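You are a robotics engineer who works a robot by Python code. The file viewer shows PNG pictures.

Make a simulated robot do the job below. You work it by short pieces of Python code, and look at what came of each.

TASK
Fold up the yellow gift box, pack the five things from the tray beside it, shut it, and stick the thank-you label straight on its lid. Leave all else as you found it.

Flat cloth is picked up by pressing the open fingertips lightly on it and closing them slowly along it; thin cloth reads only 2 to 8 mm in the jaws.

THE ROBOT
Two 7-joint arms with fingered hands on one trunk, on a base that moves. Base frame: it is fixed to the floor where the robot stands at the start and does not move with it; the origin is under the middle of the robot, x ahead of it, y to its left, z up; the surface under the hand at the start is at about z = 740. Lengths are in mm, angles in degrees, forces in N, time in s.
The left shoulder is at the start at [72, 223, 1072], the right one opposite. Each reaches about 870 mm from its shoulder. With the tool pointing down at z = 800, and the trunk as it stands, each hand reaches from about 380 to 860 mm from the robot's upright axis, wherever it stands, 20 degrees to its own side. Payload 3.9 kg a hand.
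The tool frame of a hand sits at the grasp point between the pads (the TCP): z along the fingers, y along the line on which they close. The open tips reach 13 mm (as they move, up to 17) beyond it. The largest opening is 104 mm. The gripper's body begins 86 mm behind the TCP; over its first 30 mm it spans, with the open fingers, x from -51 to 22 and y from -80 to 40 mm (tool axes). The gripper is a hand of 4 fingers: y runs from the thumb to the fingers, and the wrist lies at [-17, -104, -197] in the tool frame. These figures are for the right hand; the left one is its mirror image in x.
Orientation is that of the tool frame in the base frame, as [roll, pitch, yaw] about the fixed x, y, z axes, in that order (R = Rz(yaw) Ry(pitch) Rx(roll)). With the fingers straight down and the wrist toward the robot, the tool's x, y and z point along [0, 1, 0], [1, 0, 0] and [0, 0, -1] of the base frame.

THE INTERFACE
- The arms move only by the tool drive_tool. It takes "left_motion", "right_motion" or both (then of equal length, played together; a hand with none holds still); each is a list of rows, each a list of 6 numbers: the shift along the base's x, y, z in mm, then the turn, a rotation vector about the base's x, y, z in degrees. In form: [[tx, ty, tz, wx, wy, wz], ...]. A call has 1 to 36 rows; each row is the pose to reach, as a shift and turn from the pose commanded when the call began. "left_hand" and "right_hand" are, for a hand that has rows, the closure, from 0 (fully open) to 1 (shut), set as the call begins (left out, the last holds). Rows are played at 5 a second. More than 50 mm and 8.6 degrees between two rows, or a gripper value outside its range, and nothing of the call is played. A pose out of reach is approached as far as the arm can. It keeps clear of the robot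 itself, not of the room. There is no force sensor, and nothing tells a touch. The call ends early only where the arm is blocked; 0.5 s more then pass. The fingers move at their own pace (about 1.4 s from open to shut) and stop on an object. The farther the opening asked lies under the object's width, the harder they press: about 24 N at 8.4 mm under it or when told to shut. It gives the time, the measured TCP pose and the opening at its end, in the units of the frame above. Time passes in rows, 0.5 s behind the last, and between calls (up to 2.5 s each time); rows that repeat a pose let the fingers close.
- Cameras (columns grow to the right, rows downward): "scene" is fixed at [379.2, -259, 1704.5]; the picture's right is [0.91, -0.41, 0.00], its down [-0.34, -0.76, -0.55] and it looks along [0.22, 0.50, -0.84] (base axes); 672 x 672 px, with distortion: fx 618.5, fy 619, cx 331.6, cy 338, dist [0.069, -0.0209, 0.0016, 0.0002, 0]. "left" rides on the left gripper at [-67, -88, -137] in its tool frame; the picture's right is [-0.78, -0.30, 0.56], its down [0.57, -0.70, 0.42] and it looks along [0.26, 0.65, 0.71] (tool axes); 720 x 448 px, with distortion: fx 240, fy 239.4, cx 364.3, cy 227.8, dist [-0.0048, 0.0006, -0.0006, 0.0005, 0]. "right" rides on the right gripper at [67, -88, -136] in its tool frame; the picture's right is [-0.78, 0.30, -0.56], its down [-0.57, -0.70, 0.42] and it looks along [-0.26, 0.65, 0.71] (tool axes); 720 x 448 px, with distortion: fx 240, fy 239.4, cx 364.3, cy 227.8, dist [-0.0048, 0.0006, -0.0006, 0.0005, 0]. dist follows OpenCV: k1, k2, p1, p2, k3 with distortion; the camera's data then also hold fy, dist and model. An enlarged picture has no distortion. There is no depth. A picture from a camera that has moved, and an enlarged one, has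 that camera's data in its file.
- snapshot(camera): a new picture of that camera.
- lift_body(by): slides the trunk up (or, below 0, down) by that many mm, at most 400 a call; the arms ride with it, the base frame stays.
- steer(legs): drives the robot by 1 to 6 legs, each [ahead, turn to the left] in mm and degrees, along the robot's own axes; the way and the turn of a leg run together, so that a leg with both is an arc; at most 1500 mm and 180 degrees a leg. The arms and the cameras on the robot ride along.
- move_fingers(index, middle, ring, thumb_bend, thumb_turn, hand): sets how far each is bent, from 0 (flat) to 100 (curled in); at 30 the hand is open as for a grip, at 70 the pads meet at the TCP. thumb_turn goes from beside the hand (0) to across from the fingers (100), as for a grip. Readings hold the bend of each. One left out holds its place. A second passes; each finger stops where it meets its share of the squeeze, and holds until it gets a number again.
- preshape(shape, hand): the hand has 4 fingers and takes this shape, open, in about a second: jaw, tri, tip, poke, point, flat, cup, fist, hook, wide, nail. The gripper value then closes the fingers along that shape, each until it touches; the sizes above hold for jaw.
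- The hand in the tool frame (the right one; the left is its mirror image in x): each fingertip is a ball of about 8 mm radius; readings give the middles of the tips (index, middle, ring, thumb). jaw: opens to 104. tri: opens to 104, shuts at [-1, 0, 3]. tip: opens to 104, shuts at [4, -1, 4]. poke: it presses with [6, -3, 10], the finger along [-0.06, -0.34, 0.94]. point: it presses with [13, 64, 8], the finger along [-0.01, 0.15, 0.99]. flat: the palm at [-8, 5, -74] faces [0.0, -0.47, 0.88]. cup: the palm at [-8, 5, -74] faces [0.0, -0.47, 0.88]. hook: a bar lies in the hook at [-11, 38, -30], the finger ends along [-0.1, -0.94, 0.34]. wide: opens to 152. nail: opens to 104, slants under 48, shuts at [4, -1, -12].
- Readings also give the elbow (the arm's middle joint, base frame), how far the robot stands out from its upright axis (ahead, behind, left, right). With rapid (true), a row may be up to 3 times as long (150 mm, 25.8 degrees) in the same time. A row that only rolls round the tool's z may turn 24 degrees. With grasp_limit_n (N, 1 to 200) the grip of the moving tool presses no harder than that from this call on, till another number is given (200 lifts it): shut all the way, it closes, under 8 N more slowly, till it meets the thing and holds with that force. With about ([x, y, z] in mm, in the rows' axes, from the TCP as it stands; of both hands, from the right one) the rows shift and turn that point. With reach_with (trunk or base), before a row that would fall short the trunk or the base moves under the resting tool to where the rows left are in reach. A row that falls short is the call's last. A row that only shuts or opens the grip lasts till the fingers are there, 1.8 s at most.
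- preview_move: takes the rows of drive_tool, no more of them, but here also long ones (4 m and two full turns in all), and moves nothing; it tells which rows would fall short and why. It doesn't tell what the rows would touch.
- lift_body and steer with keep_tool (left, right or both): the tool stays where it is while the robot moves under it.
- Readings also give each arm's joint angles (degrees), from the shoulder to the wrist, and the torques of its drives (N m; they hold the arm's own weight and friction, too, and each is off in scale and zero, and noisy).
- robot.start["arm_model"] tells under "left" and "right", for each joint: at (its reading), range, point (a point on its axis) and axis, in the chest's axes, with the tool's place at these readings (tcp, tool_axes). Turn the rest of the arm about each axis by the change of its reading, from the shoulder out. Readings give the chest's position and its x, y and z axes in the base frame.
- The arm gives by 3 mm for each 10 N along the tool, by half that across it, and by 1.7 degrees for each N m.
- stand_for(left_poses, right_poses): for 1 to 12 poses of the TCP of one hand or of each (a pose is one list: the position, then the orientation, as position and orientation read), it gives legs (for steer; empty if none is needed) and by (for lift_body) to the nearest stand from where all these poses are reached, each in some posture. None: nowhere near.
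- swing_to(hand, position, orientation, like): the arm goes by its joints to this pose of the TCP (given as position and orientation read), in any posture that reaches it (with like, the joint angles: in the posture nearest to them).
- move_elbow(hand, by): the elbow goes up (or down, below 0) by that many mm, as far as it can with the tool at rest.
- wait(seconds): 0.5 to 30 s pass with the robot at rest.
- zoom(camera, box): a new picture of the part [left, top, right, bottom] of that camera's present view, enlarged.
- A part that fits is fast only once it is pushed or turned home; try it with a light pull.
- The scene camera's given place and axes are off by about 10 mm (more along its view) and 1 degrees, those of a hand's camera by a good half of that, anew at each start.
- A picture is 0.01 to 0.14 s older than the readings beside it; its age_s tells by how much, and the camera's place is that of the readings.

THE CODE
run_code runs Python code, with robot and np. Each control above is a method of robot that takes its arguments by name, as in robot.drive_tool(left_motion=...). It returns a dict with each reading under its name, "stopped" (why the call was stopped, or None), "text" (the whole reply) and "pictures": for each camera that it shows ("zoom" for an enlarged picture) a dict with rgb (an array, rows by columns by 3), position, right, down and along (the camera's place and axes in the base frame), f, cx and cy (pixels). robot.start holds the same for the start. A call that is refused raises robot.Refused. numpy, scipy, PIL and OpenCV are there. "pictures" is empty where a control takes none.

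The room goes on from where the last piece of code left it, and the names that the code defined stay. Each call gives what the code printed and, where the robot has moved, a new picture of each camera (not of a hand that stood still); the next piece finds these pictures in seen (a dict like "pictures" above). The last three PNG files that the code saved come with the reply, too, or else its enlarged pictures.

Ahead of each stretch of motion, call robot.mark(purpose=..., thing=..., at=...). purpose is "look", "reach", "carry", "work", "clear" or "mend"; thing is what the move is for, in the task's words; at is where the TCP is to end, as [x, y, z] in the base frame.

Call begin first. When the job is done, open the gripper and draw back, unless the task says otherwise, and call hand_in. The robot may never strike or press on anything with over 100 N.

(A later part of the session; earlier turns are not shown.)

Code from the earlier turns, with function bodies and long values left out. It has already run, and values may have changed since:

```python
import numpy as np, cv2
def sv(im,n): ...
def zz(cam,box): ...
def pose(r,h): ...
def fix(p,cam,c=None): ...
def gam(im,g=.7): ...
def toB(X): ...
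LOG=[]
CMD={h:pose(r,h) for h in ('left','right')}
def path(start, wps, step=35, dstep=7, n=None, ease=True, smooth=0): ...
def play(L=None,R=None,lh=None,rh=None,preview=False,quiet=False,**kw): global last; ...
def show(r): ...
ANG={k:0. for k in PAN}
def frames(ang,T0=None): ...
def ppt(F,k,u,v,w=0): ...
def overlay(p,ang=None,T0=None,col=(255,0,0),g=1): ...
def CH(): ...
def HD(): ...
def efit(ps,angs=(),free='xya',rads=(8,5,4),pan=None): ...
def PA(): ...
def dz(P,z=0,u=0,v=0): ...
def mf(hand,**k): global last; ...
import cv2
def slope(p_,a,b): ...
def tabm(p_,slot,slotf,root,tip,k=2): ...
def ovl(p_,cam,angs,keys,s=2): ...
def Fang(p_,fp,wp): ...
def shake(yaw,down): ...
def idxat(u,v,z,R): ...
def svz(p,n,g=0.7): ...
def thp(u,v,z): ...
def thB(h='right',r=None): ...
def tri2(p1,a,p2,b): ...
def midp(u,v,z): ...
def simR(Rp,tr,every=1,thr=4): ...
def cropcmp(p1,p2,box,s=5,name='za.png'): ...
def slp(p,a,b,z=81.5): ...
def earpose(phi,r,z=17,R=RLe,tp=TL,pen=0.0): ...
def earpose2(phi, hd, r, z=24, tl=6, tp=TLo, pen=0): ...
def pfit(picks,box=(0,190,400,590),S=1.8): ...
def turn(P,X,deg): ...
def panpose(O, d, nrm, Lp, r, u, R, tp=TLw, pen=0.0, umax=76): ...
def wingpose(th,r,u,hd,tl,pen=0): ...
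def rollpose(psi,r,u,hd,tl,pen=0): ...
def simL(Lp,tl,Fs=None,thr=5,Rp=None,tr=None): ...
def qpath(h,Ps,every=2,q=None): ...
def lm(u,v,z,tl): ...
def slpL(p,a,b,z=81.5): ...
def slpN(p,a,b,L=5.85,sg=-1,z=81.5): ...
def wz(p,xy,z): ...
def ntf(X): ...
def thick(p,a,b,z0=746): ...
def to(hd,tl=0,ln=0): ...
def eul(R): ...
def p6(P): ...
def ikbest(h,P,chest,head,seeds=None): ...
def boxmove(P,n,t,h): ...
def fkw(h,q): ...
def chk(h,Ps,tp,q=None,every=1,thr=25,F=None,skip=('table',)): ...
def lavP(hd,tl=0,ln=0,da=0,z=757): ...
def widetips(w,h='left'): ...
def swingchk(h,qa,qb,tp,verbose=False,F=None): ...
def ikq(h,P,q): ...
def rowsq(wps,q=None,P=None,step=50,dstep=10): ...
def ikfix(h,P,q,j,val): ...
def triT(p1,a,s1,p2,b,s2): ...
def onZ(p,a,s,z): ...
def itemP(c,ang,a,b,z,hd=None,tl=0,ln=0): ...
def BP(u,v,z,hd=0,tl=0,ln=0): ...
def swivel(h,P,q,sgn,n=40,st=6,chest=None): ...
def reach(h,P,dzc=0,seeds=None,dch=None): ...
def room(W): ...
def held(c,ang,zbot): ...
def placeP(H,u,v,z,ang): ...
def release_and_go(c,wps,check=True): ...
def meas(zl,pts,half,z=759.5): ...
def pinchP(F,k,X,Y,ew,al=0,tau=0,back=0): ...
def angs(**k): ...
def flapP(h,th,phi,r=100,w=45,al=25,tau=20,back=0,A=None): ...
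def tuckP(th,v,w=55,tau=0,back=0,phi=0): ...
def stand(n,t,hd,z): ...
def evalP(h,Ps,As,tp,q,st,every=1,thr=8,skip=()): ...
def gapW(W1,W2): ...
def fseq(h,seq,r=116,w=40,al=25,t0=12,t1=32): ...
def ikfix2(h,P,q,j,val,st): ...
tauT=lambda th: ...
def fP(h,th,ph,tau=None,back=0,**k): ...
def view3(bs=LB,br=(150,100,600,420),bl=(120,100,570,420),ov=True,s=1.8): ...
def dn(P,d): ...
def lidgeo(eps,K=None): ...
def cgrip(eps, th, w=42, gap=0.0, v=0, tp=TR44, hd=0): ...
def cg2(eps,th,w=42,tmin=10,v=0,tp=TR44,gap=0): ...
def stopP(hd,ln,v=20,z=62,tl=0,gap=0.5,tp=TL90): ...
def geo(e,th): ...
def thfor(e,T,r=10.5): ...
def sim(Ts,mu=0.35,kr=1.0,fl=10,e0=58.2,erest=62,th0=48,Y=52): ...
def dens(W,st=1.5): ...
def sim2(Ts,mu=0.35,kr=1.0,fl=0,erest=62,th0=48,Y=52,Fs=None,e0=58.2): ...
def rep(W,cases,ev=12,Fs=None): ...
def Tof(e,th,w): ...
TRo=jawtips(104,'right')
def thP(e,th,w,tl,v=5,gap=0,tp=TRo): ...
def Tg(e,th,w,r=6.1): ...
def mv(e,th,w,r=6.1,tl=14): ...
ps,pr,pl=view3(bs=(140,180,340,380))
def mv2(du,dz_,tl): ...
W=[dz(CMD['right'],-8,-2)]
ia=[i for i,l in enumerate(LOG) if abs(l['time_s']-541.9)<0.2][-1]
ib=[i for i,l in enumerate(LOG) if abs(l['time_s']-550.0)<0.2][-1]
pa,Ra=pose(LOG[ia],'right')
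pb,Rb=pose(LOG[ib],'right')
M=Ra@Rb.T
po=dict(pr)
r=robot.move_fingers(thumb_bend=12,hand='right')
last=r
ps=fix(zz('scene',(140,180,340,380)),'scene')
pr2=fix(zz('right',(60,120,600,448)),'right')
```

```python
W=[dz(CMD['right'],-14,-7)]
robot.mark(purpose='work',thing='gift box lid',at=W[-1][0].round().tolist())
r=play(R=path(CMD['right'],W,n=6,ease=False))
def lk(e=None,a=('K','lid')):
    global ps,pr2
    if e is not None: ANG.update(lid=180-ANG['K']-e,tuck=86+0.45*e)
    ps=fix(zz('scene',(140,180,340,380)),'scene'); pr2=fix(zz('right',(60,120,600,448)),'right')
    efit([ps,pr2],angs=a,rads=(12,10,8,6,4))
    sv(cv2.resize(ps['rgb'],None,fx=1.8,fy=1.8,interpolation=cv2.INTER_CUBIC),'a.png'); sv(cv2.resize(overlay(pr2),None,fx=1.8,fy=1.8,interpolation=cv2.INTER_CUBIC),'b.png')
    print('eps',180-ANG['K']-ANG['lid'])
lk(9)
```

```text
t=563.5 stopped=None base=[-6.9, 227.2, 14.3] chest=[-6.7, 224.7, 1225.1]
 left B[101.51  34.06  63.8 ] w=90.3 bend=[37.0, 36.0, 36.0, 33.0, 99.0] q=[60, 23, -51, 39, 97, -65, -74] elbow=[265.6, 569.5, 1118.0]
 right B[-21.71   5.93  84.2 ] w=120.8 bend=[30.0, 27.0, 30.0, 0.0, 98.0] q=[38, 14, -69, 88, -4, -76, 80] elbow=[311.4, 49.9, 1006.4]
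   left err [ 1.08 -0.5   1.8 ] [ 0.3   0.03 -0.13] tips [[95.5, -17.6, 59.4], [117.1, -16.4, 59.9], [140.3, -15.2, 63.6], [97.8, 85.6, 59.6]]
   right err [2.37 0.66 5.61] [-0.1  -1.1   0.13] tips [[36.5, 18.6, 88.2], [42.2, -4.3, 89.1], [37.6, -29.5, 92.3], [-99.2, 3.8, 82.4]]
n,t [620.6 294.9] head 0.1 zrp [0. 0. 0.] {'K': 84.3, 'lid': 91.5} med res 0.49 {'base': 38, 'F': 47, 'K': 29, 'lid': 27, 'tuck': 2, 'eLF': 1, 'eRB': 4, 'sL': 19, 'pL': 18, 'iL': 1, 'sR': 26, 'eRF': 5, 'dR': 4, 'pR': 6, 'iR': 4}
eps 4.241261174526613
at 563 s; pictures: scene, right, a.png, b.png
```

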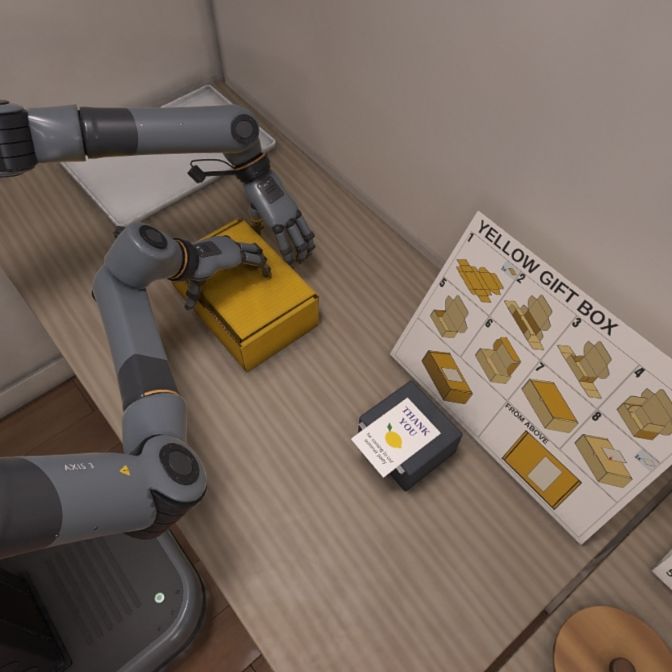

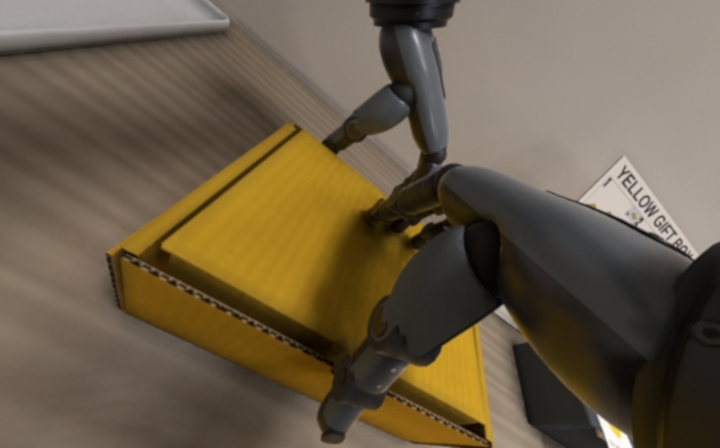

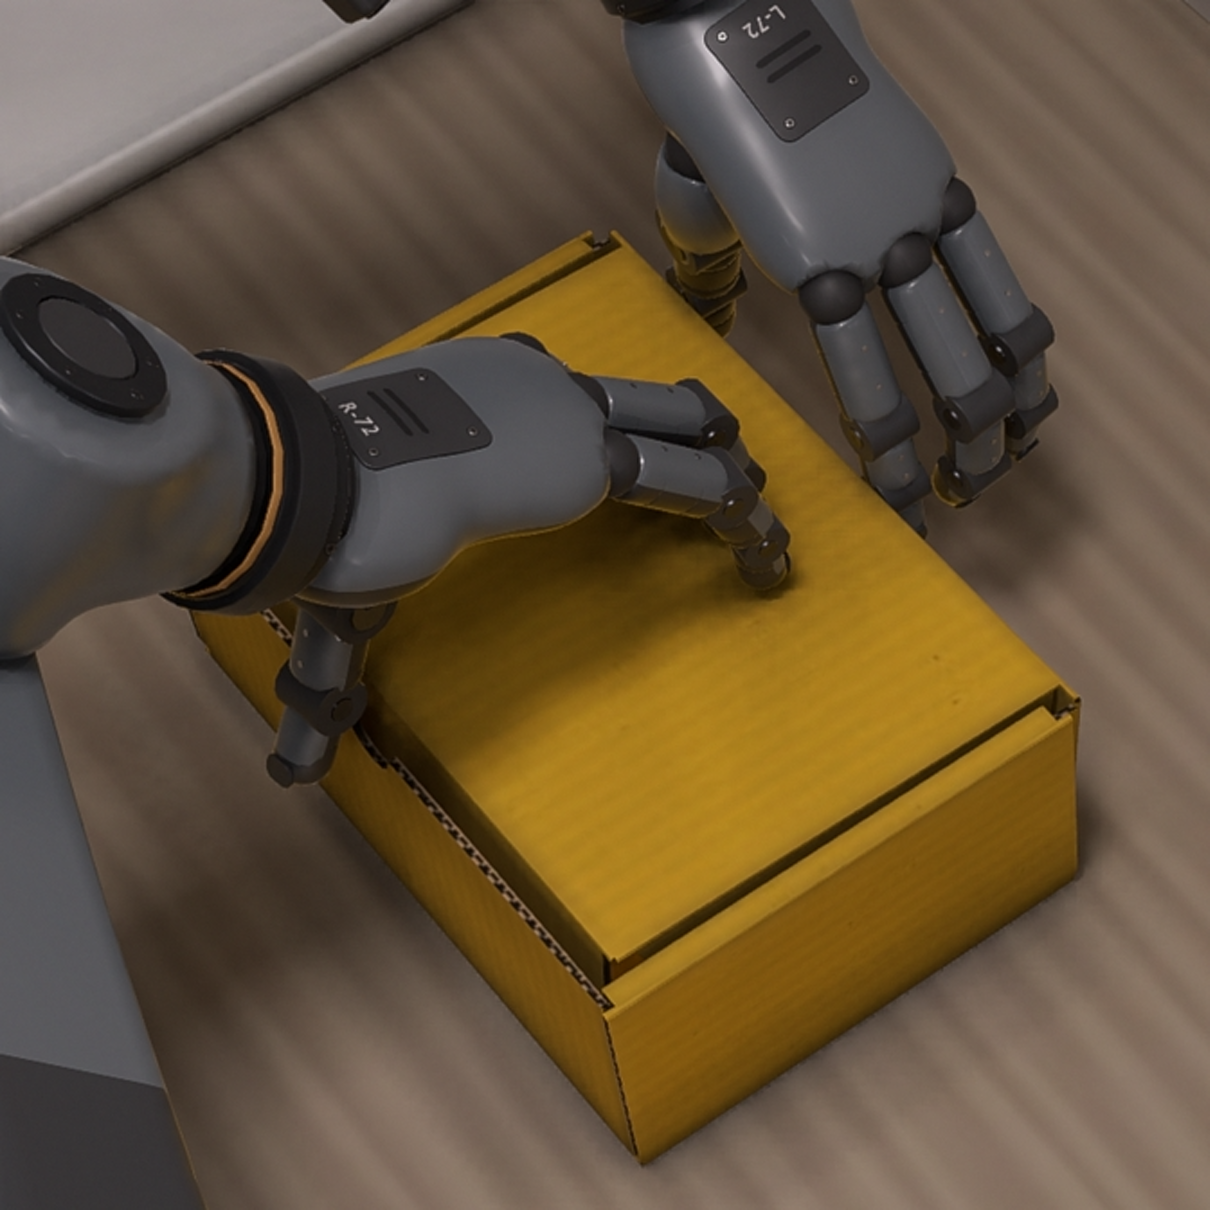

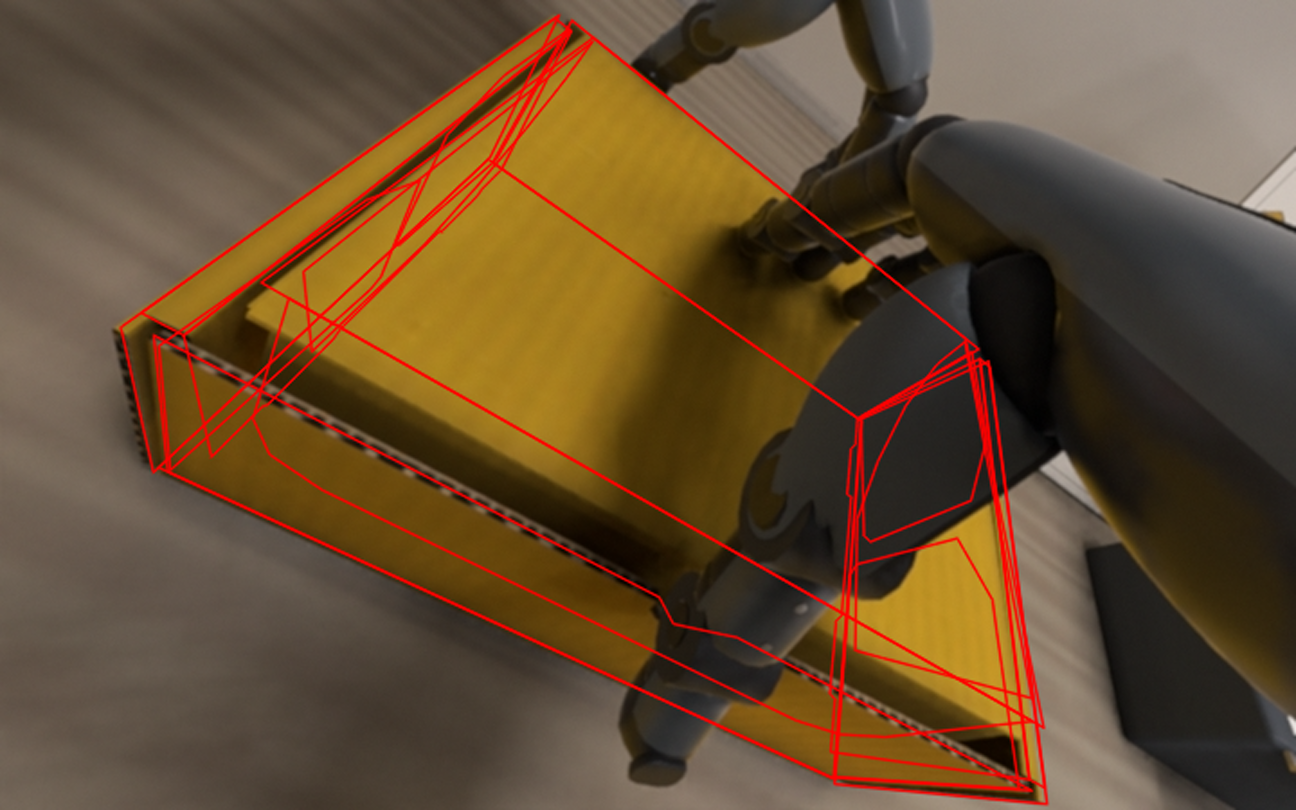

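```python
P1=BP(-25,5.3,70.9,0,12)
print(toB(CMD['right'][0]))
o=evalP('right',[P1],[angs(lid=95,tuck=86)],TRo,last['right_joint angles'],(CH(),HD()),thr=14)
robot.mark(purpose='work',thing='gift box lid',at=P1[0].round().tolist())
r=play(R=path(CMD['right'],[P1],n=3,ease=False),quiet=True)
L1=dz(CMD['left'],0,-9)
r=play(L=[CMD['left']]*2+path(CMD['left'],[L1],n=5,ease=False),R=[P1],rh=0.0)
ANG.update(K=89); lk(0)
```

```text
[-23.9    5.8   78.59]
r 0 [36, 15, -72, 87, -11, -74, 85] e0 [('lid/ringT', -7.6), ('lid/idxT', -6.8), ('lid/midT', -6.0), ('F/thM', -5.2)]
t=566.5 stopped=None base=[-6.9, 227.2, 14.3] chest=[-5.6, 225.3, 1225.2]
 left B[95.43 34.34 62.3 ] w=89.3 bend=[37.0, 36.0, 36.0, 35.0, 99.0] q=[58, 28, -54, 46, 99, -63, -70] elbow=[256.6, 588.1, 1114.0]
 right B[-23.93   7.18  74.7 ] w=101.3 bend=[32.0, 28.0, 30.0, 0.0, 98.0] q=[36, 14, -72, 87, -12, -75, 85] elbow=[305.2, 45.2, 1000.0]
   left err [ 3.87 -0.97  0.3 ] [ 0.32 -0.17  0.37] tips [[90.2, -17.9, 56.6], [111.9, -14.6, 58.0], [134.8, -14.5, 62.2], [92.1, 85.3, 59.3]]
   right err [1.07 1.88 3.8 ] [-0.1  -1.    0.15] tips [[33.6, 19.8, 84.7], [39.2, -3.0, 86.1], [34.3, -28.2, 88.9], [-100.8, 5.1, 65.0]]
n,t [616.3 294.5] head 1.1 zrp [0. 0. 0.] {'K': 84.4, 'lid': 92.3} med res 0.55 {'base': 39, 'F': 40, 'K': 26, 'lid': 26, 'tuck': 2, 'eRB': 4, 'sL': 22, 'pL': 23, 'sR': 22, 'eRF': 1, 'dR': 4, 'pR': 3, 'iR': 6}
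eps 3.2233735094992397
at 566 s; pictures: scene, right, left, a.png, b.png
```

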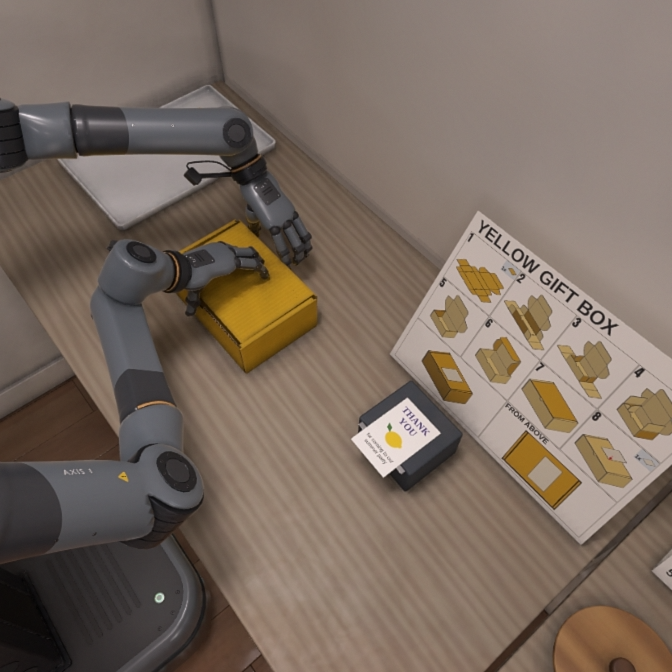

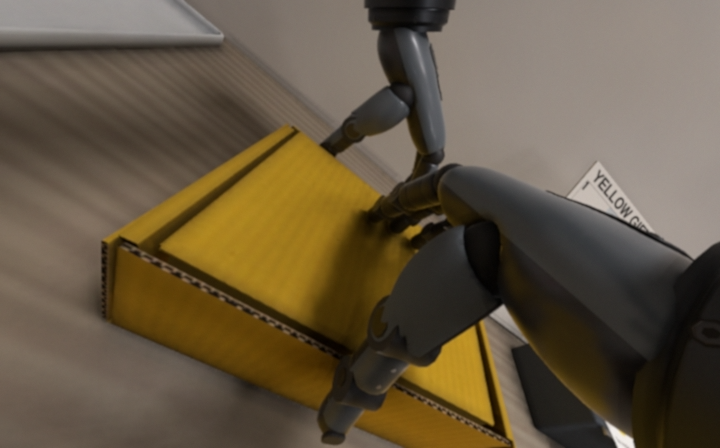

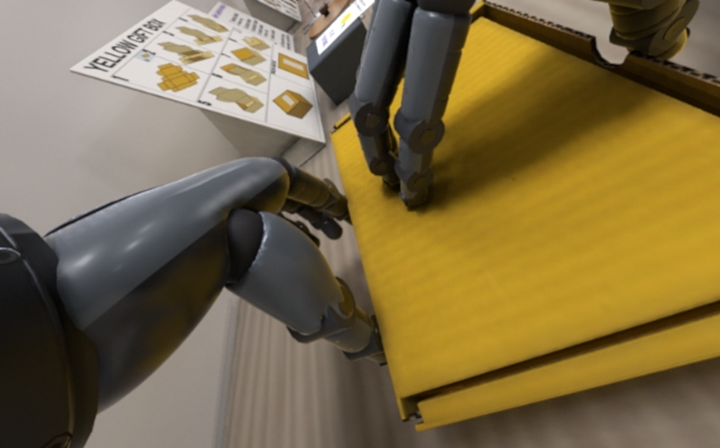

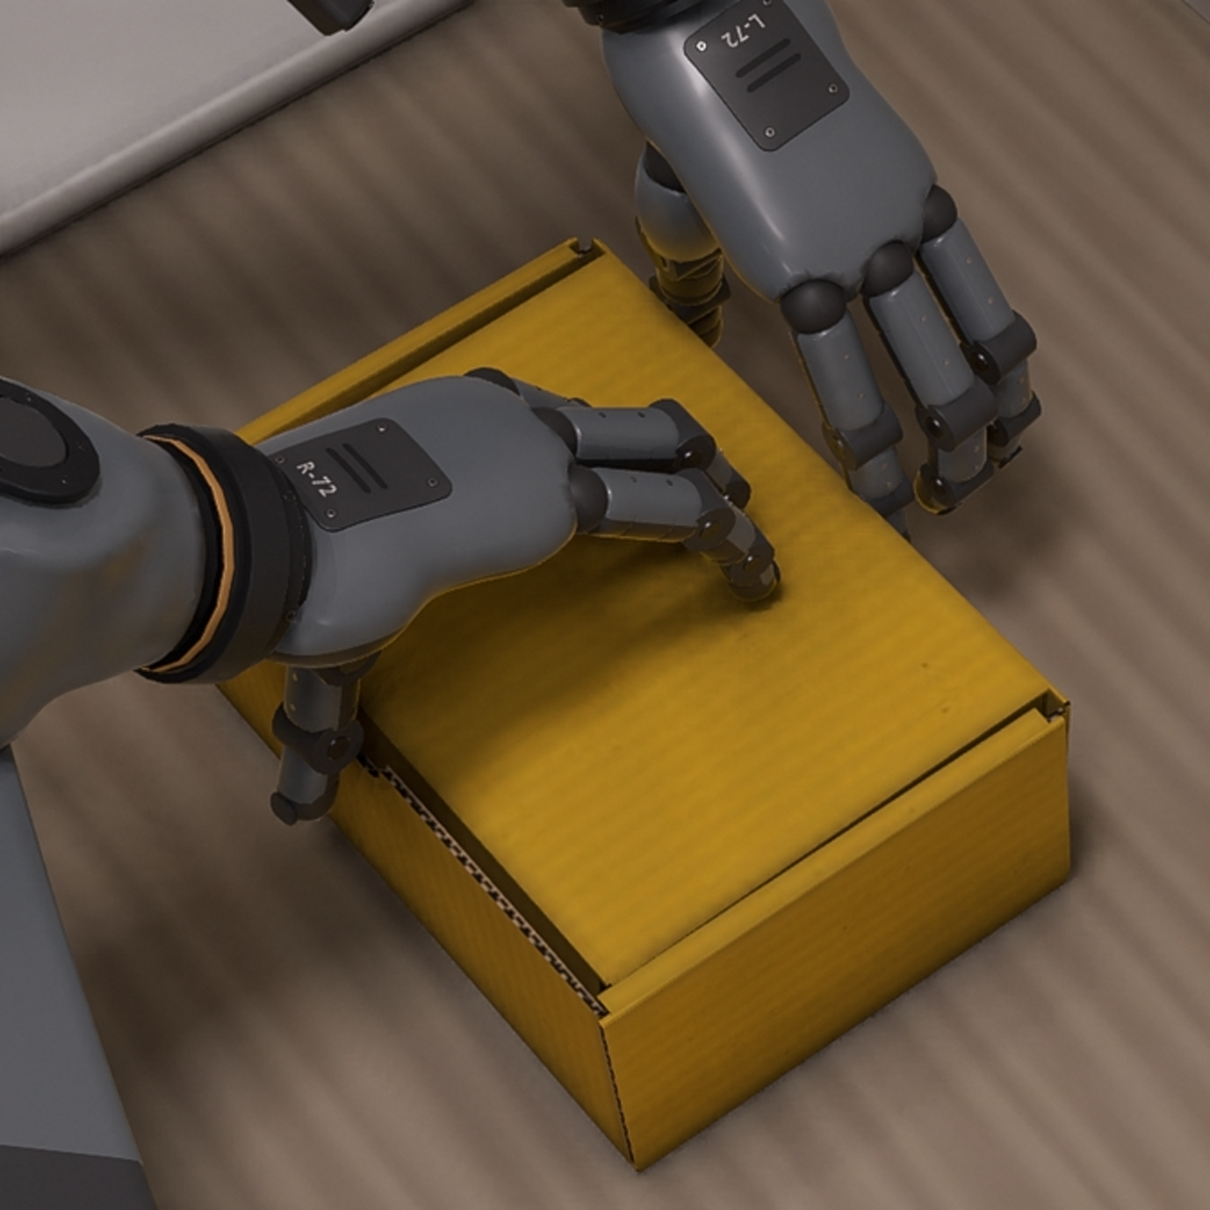

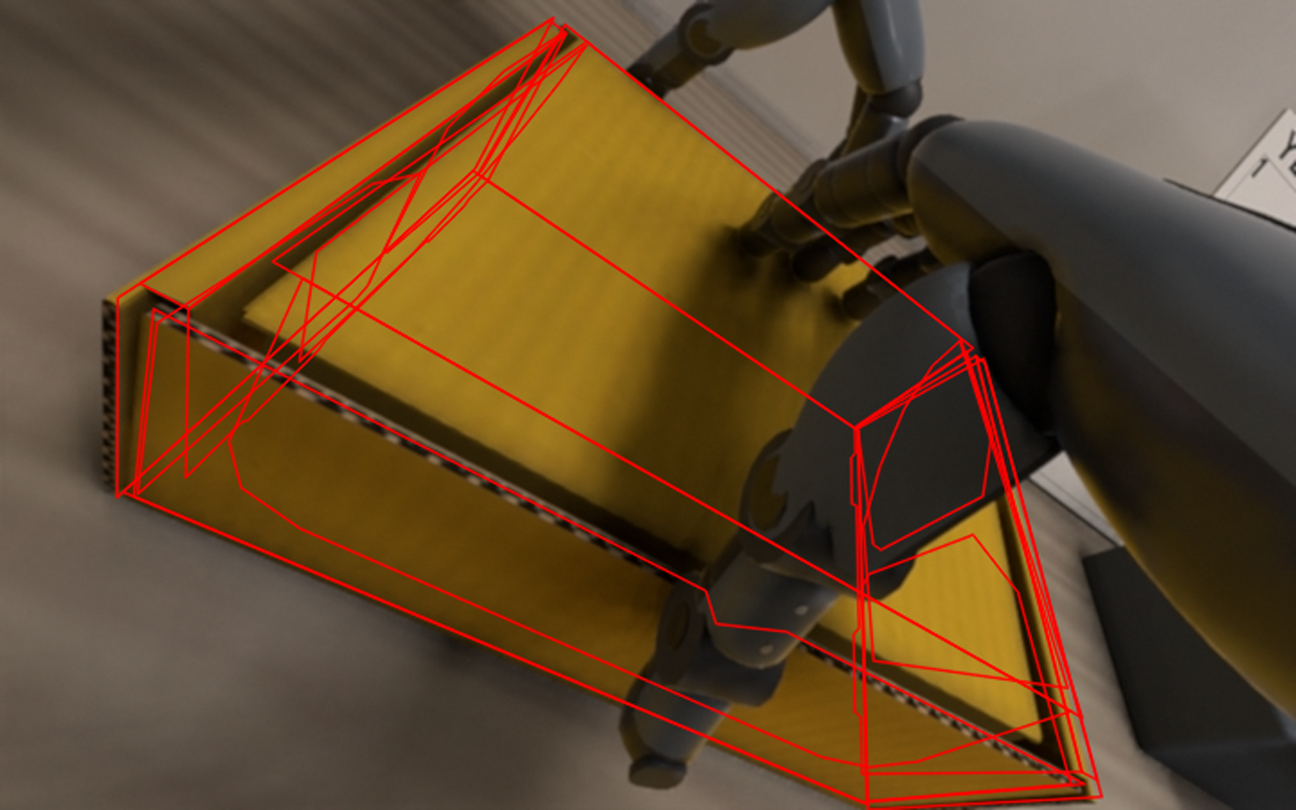

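```python
robot.mark(purpose='work',thing='gift box lid',at=CMD['right'][0].round().tolist())
r=mf('right',thumb_bend=42)
ANG.update(K=87,lid=94); lk(-1,a=('K',))
p1=fix(zz('left',(300,0,720,448)),'left'); sv(cv2.resize(gam(p1['rgb'],0.7),None,fx=2,fy=2,interpolation=cv2.INTER_CUBIC),'c.png')
```

```text
t=567.8 stopped=None base=[-7.0, 227.2, 14.3] chest=[-6.1, 225.1, 1225.3]
 left B[99.46 33.25 62.7 ] w=92.5 bend=[37.0, 36.0, 36.0, 12.0, 99.0] q=[58, 28, -54, 46, 99, -63, -70] elbow=[256.6, 588.1, 1114.0]
 right B[-18.5    6.14  76.6 ] w=117.6 bend=[33.0, 28.0, 30.0, 0.0, 97.0] q=[36, 15, -72, 88, -12, -74, 85] elbow=[305.6, 47.8, 999.9]
   left err [ 2.92 -0.68  0.7 ] [ 0.32 -0.17  0.27] tips [[92.7, -17.8, 57.7], [114.7, -17.6, 58.5], [137.8, -16.4, 62.6], [94.6, 84.6, 60.0]]
   right err [2.05 0.04 5.7 ] [-0.02 -1.    0.15] tips [[37.2, 16.8, 85.8], [43.8, -6.1, 86.9], [39.0, -30.4, 90.7], [-93.7, 6.2, 66.6]]
n,t [617.7 294.7] head 0.9 zrp [0. 0. 0.] {'K': 87.1} med res 0.50 {'base': 38, 'F': 42, 'K': 29, 'lid': 29, 'eRB': 3, 'sL': 21, 'pL': 24, 'sR': 24, 'eRF': 1, 'dL': 2, 'dR': 2, 'pR': 7, 'iR': 6}
eps -1.100006570224096
at 568 s; pictures: scene, right, a.png, b.png, c.png
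```

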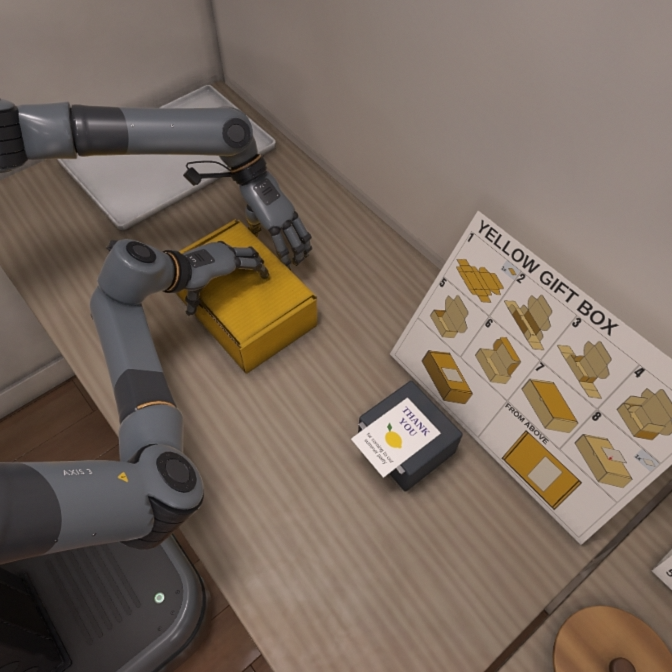

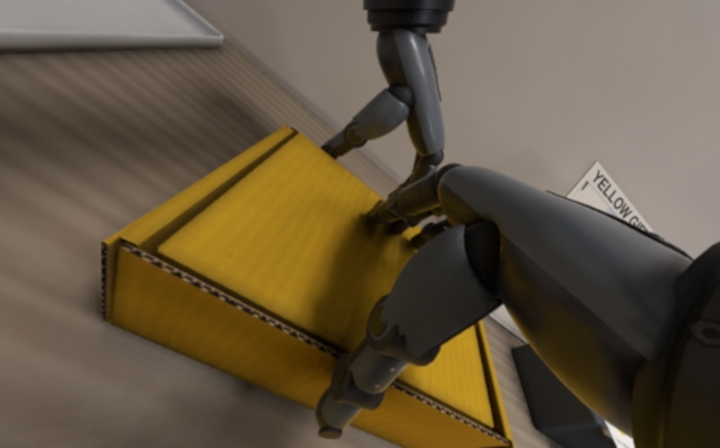

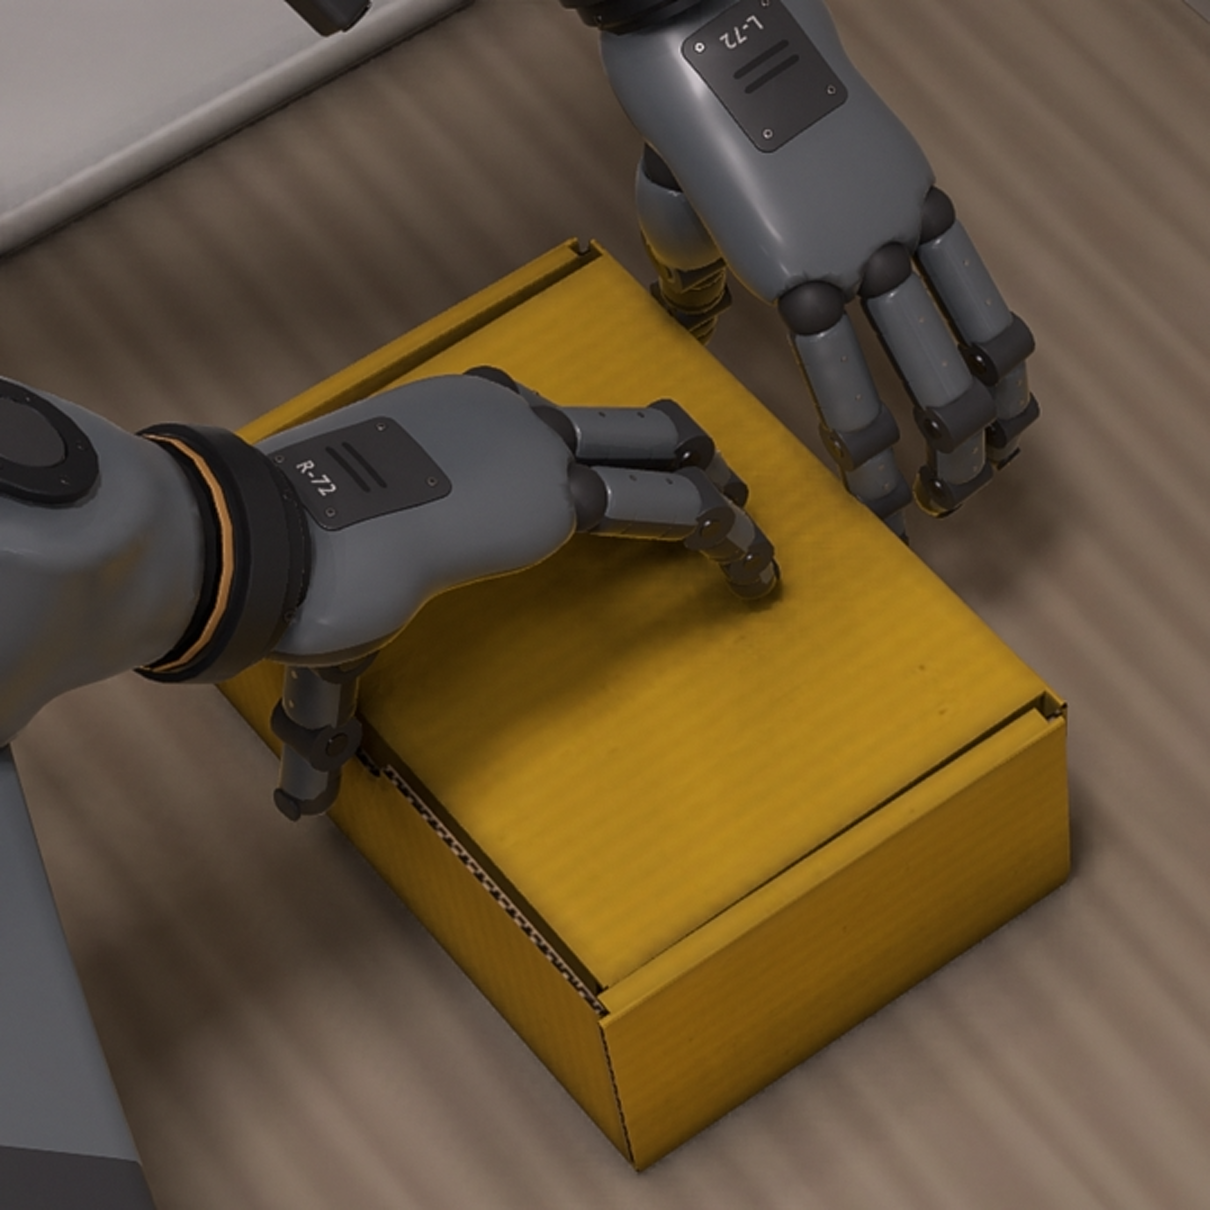

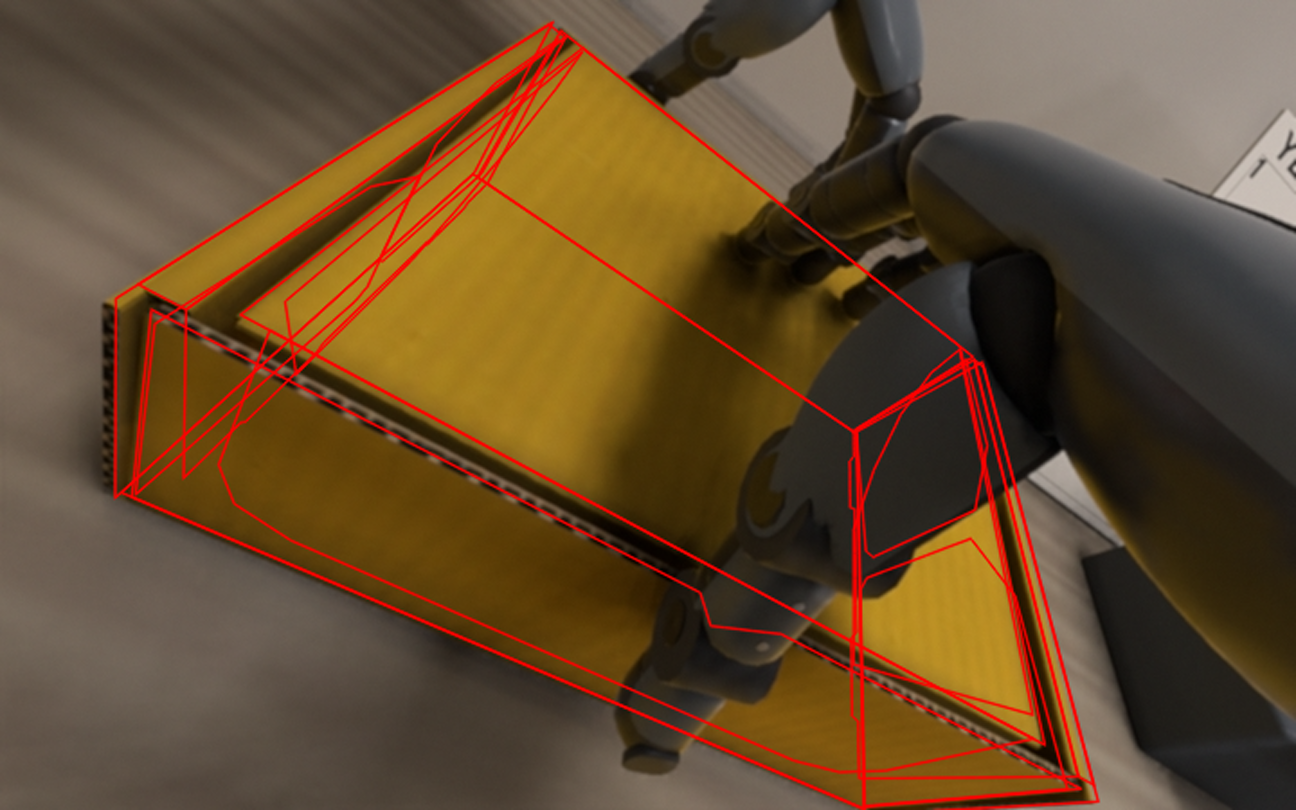

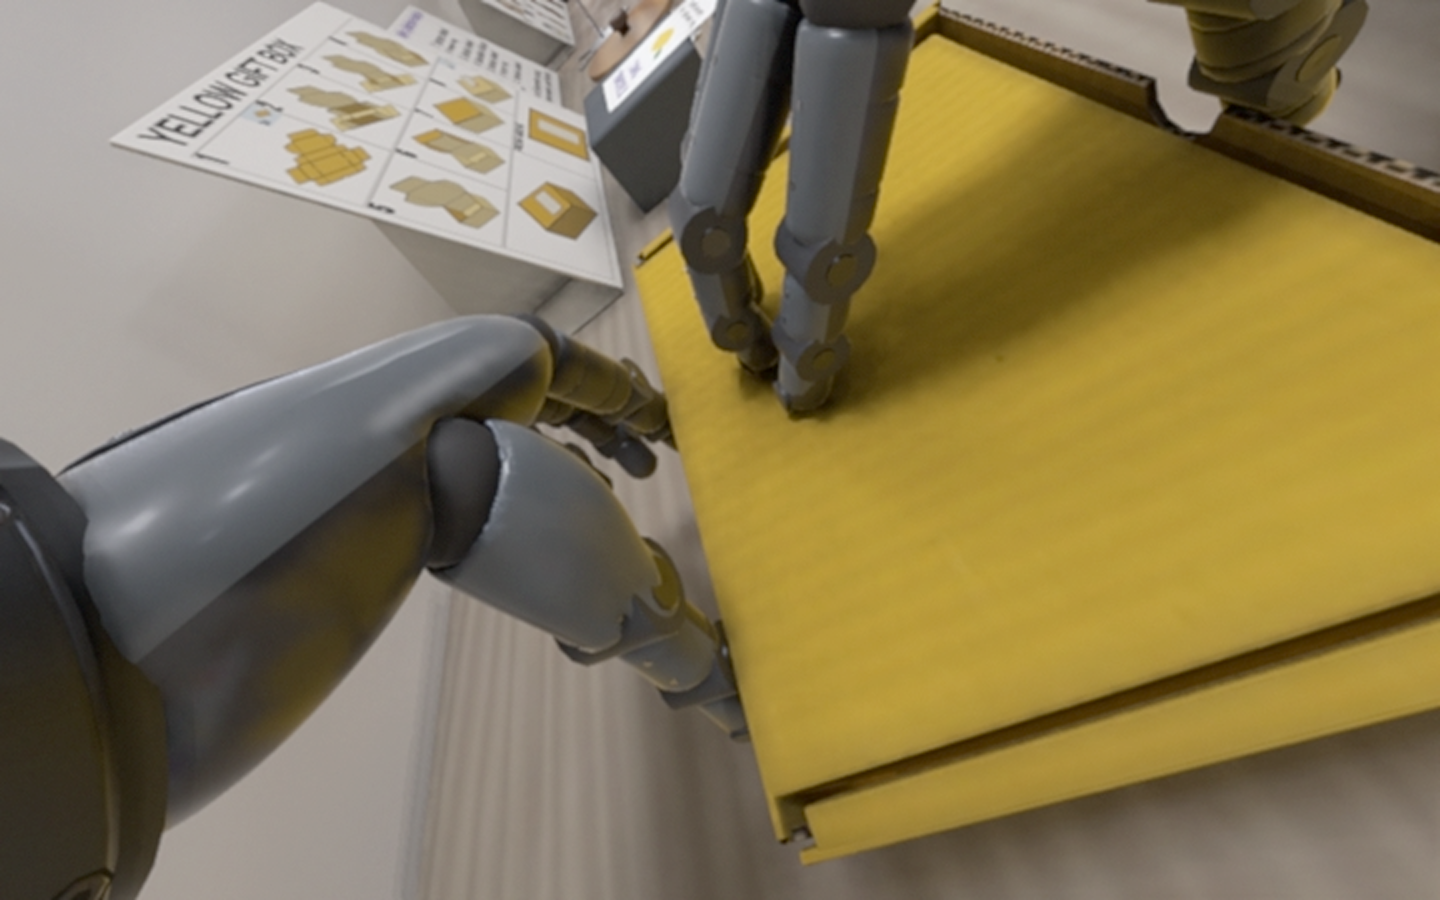

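```python
L1=dz(CMD['left'],0,-4)
robot.mark(purpose='work',thing='gift box lid',at=L1[0].round().tolist())
r=play(L=path(CMD['left'],[L1],n=3,ease=False)+[L1])
ANG.update(K=88.5,lid=93); lk(-1.5,a=('K',))
```

```text
t=569.0 stopped=None base=[-6.9, 227.2, 14.3] chest=[-5.8, 225.1, 1225.3]
 left B[95.77 32.87 62.3 ] w=88.3 bend=[37.0, 36.0, 36.0, 36.0, 100.0] q=[58, 28, -55, 49, 98, -62, -69] elbow=[253.3, 592.9, 1111.7]
 right B[-20.22   6.02  76.8 ] w=114.2 bend=[34.0, 29.0, 30.0, 5.0, 97.0] q=[36, 15, -72, 88, -12, -75, 85] elbow=[305.6, 47.8, 999.9]
   left err [ 4.8  -1.23  0.3 ] [0.3  0.03 0.57] tips [[89.4, -18.3, 57.3], [111.5, -17.8, 58.0], [134.6, -16.4, 62.1], [92.7, 83.2, 59.2]]
   right err [1.79 0.23 5.9 ] [-0.01 -1.    0.25] tips [[34.2, 17.4, 85.1], [40.8, -6.2, 86.4], [37.5, -30.2, 90.9], [-92.9, 6.9, 65.6]]
n,t [617.5 294.8] head 0.9 zrp [0. 0. 0.] {'K': 88.8} med res 0.62 {'base': 38, 'F': 41, 'K': 26, 'lid': 40, 'tuck': 22, 'eRB': 3, 'sL': 20, 'pL': 24, 'sR': 24, 'eRF': 2, 'dL': 1, 'dR': 1, 'pR': 7, 'iR': 3}
eps -1.7949397906087654
at 569 s; pictures: scene, right, left, a.png, b.png
```

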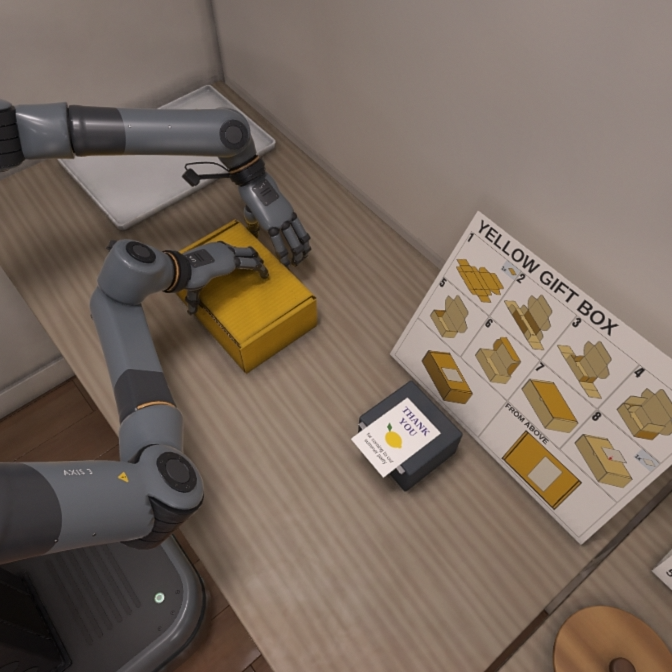

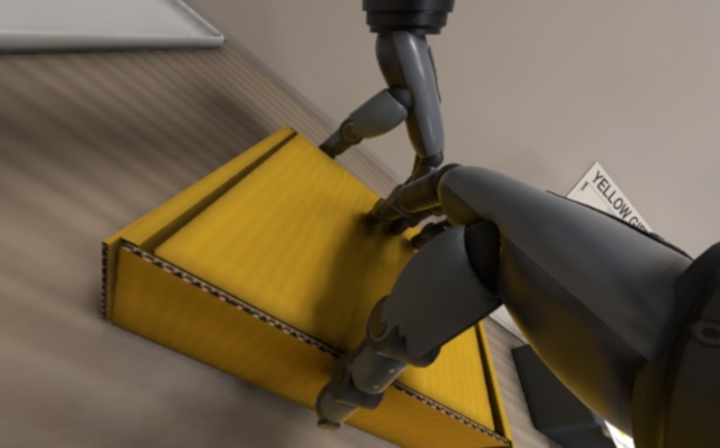

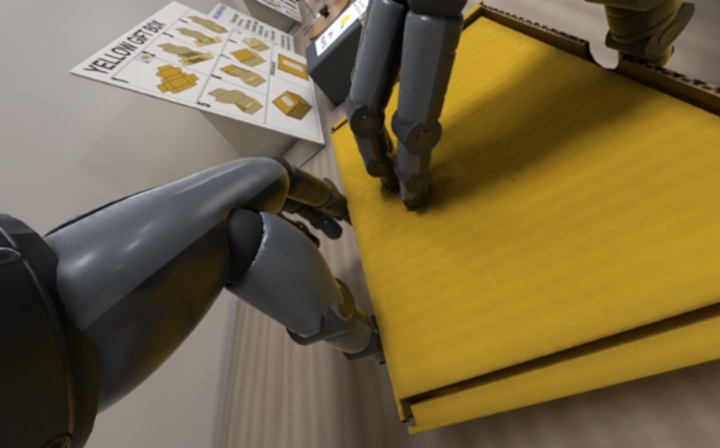

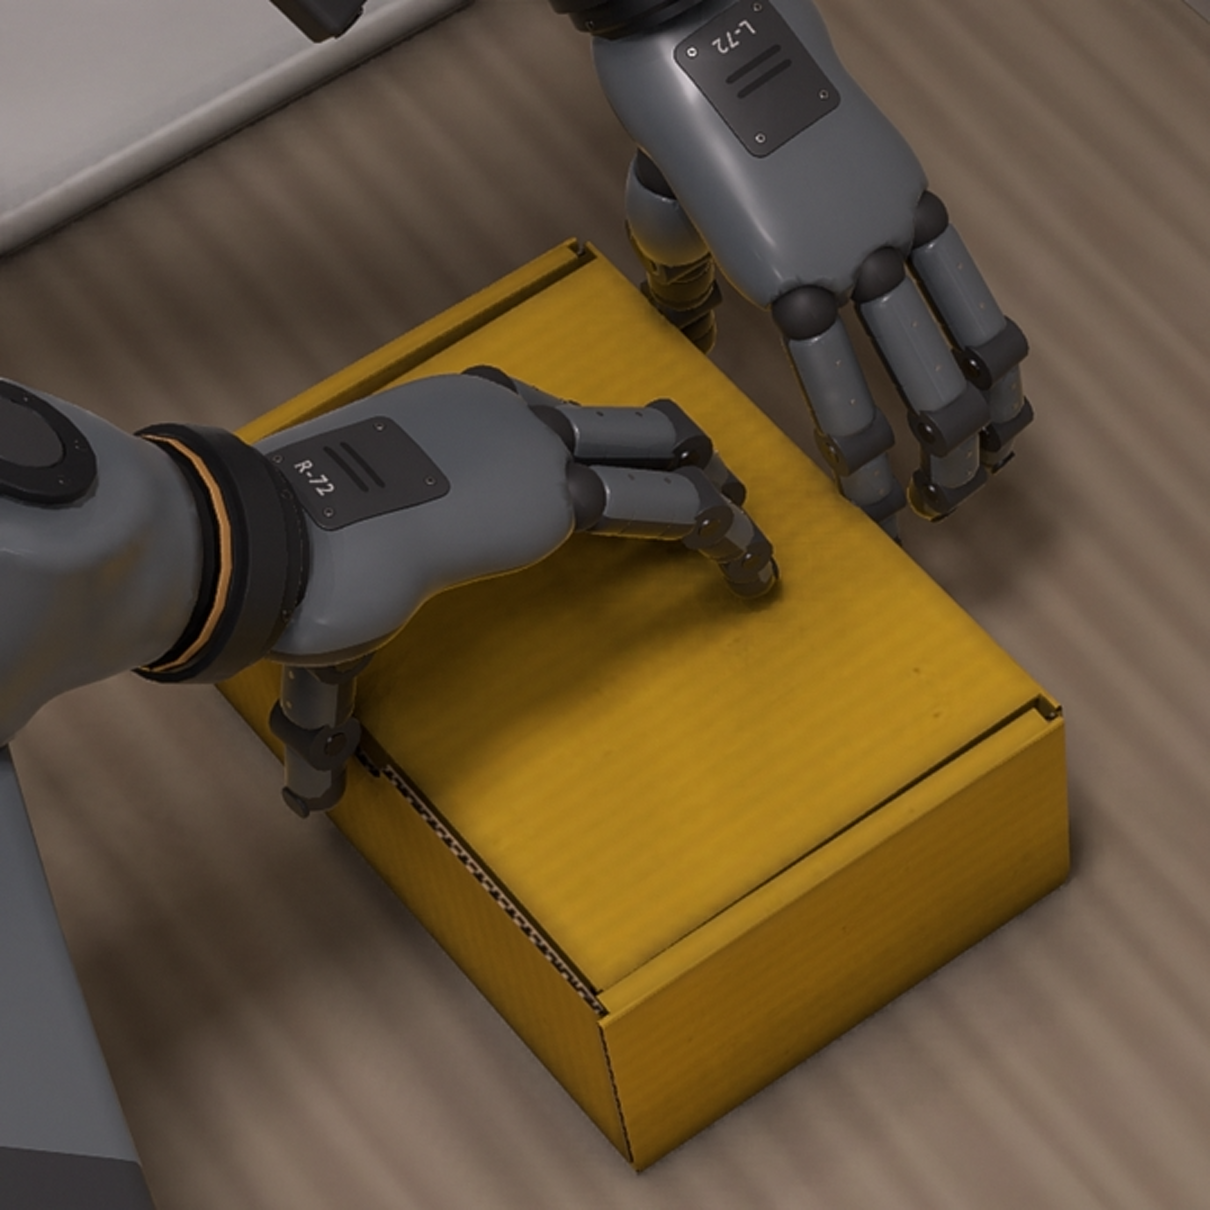

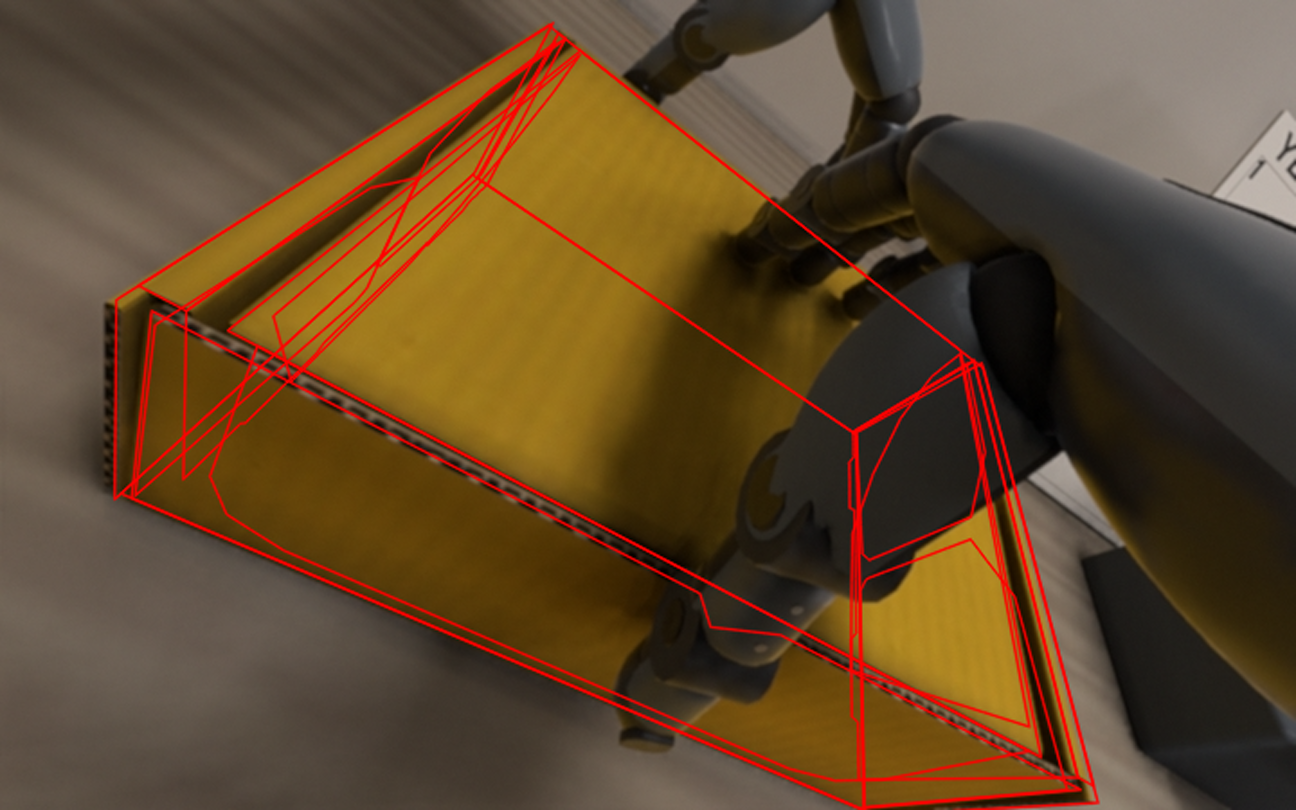

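```python
p1=fix(zz('scene',(340,370,470,500)),'scene'); sv(cv2.resize(p1['rgb'],None,fx=1.5,fy=1.5,interpolation=cv2.INTER_CUBIC),'a.png'); plab=p1
p2=fix(zz('scene',(490,390,672,550)),'scene'); sv(cv2.resize(p2['rgb'],None,fx=1.8,fy=1.8,interpolation=cv2.INTER_CUBIC),'b.png')
p3=fix(zz('left',(290,0,400,110)),'left'); sv(cv2.resize(gam(p3['rgb'],0.7),None,fx=2,fy=2,interpolation=cv2.INTER_CUBIC),'c.png')
```

```text
at 569 s; pictures: a.png, b.png, c.png
```

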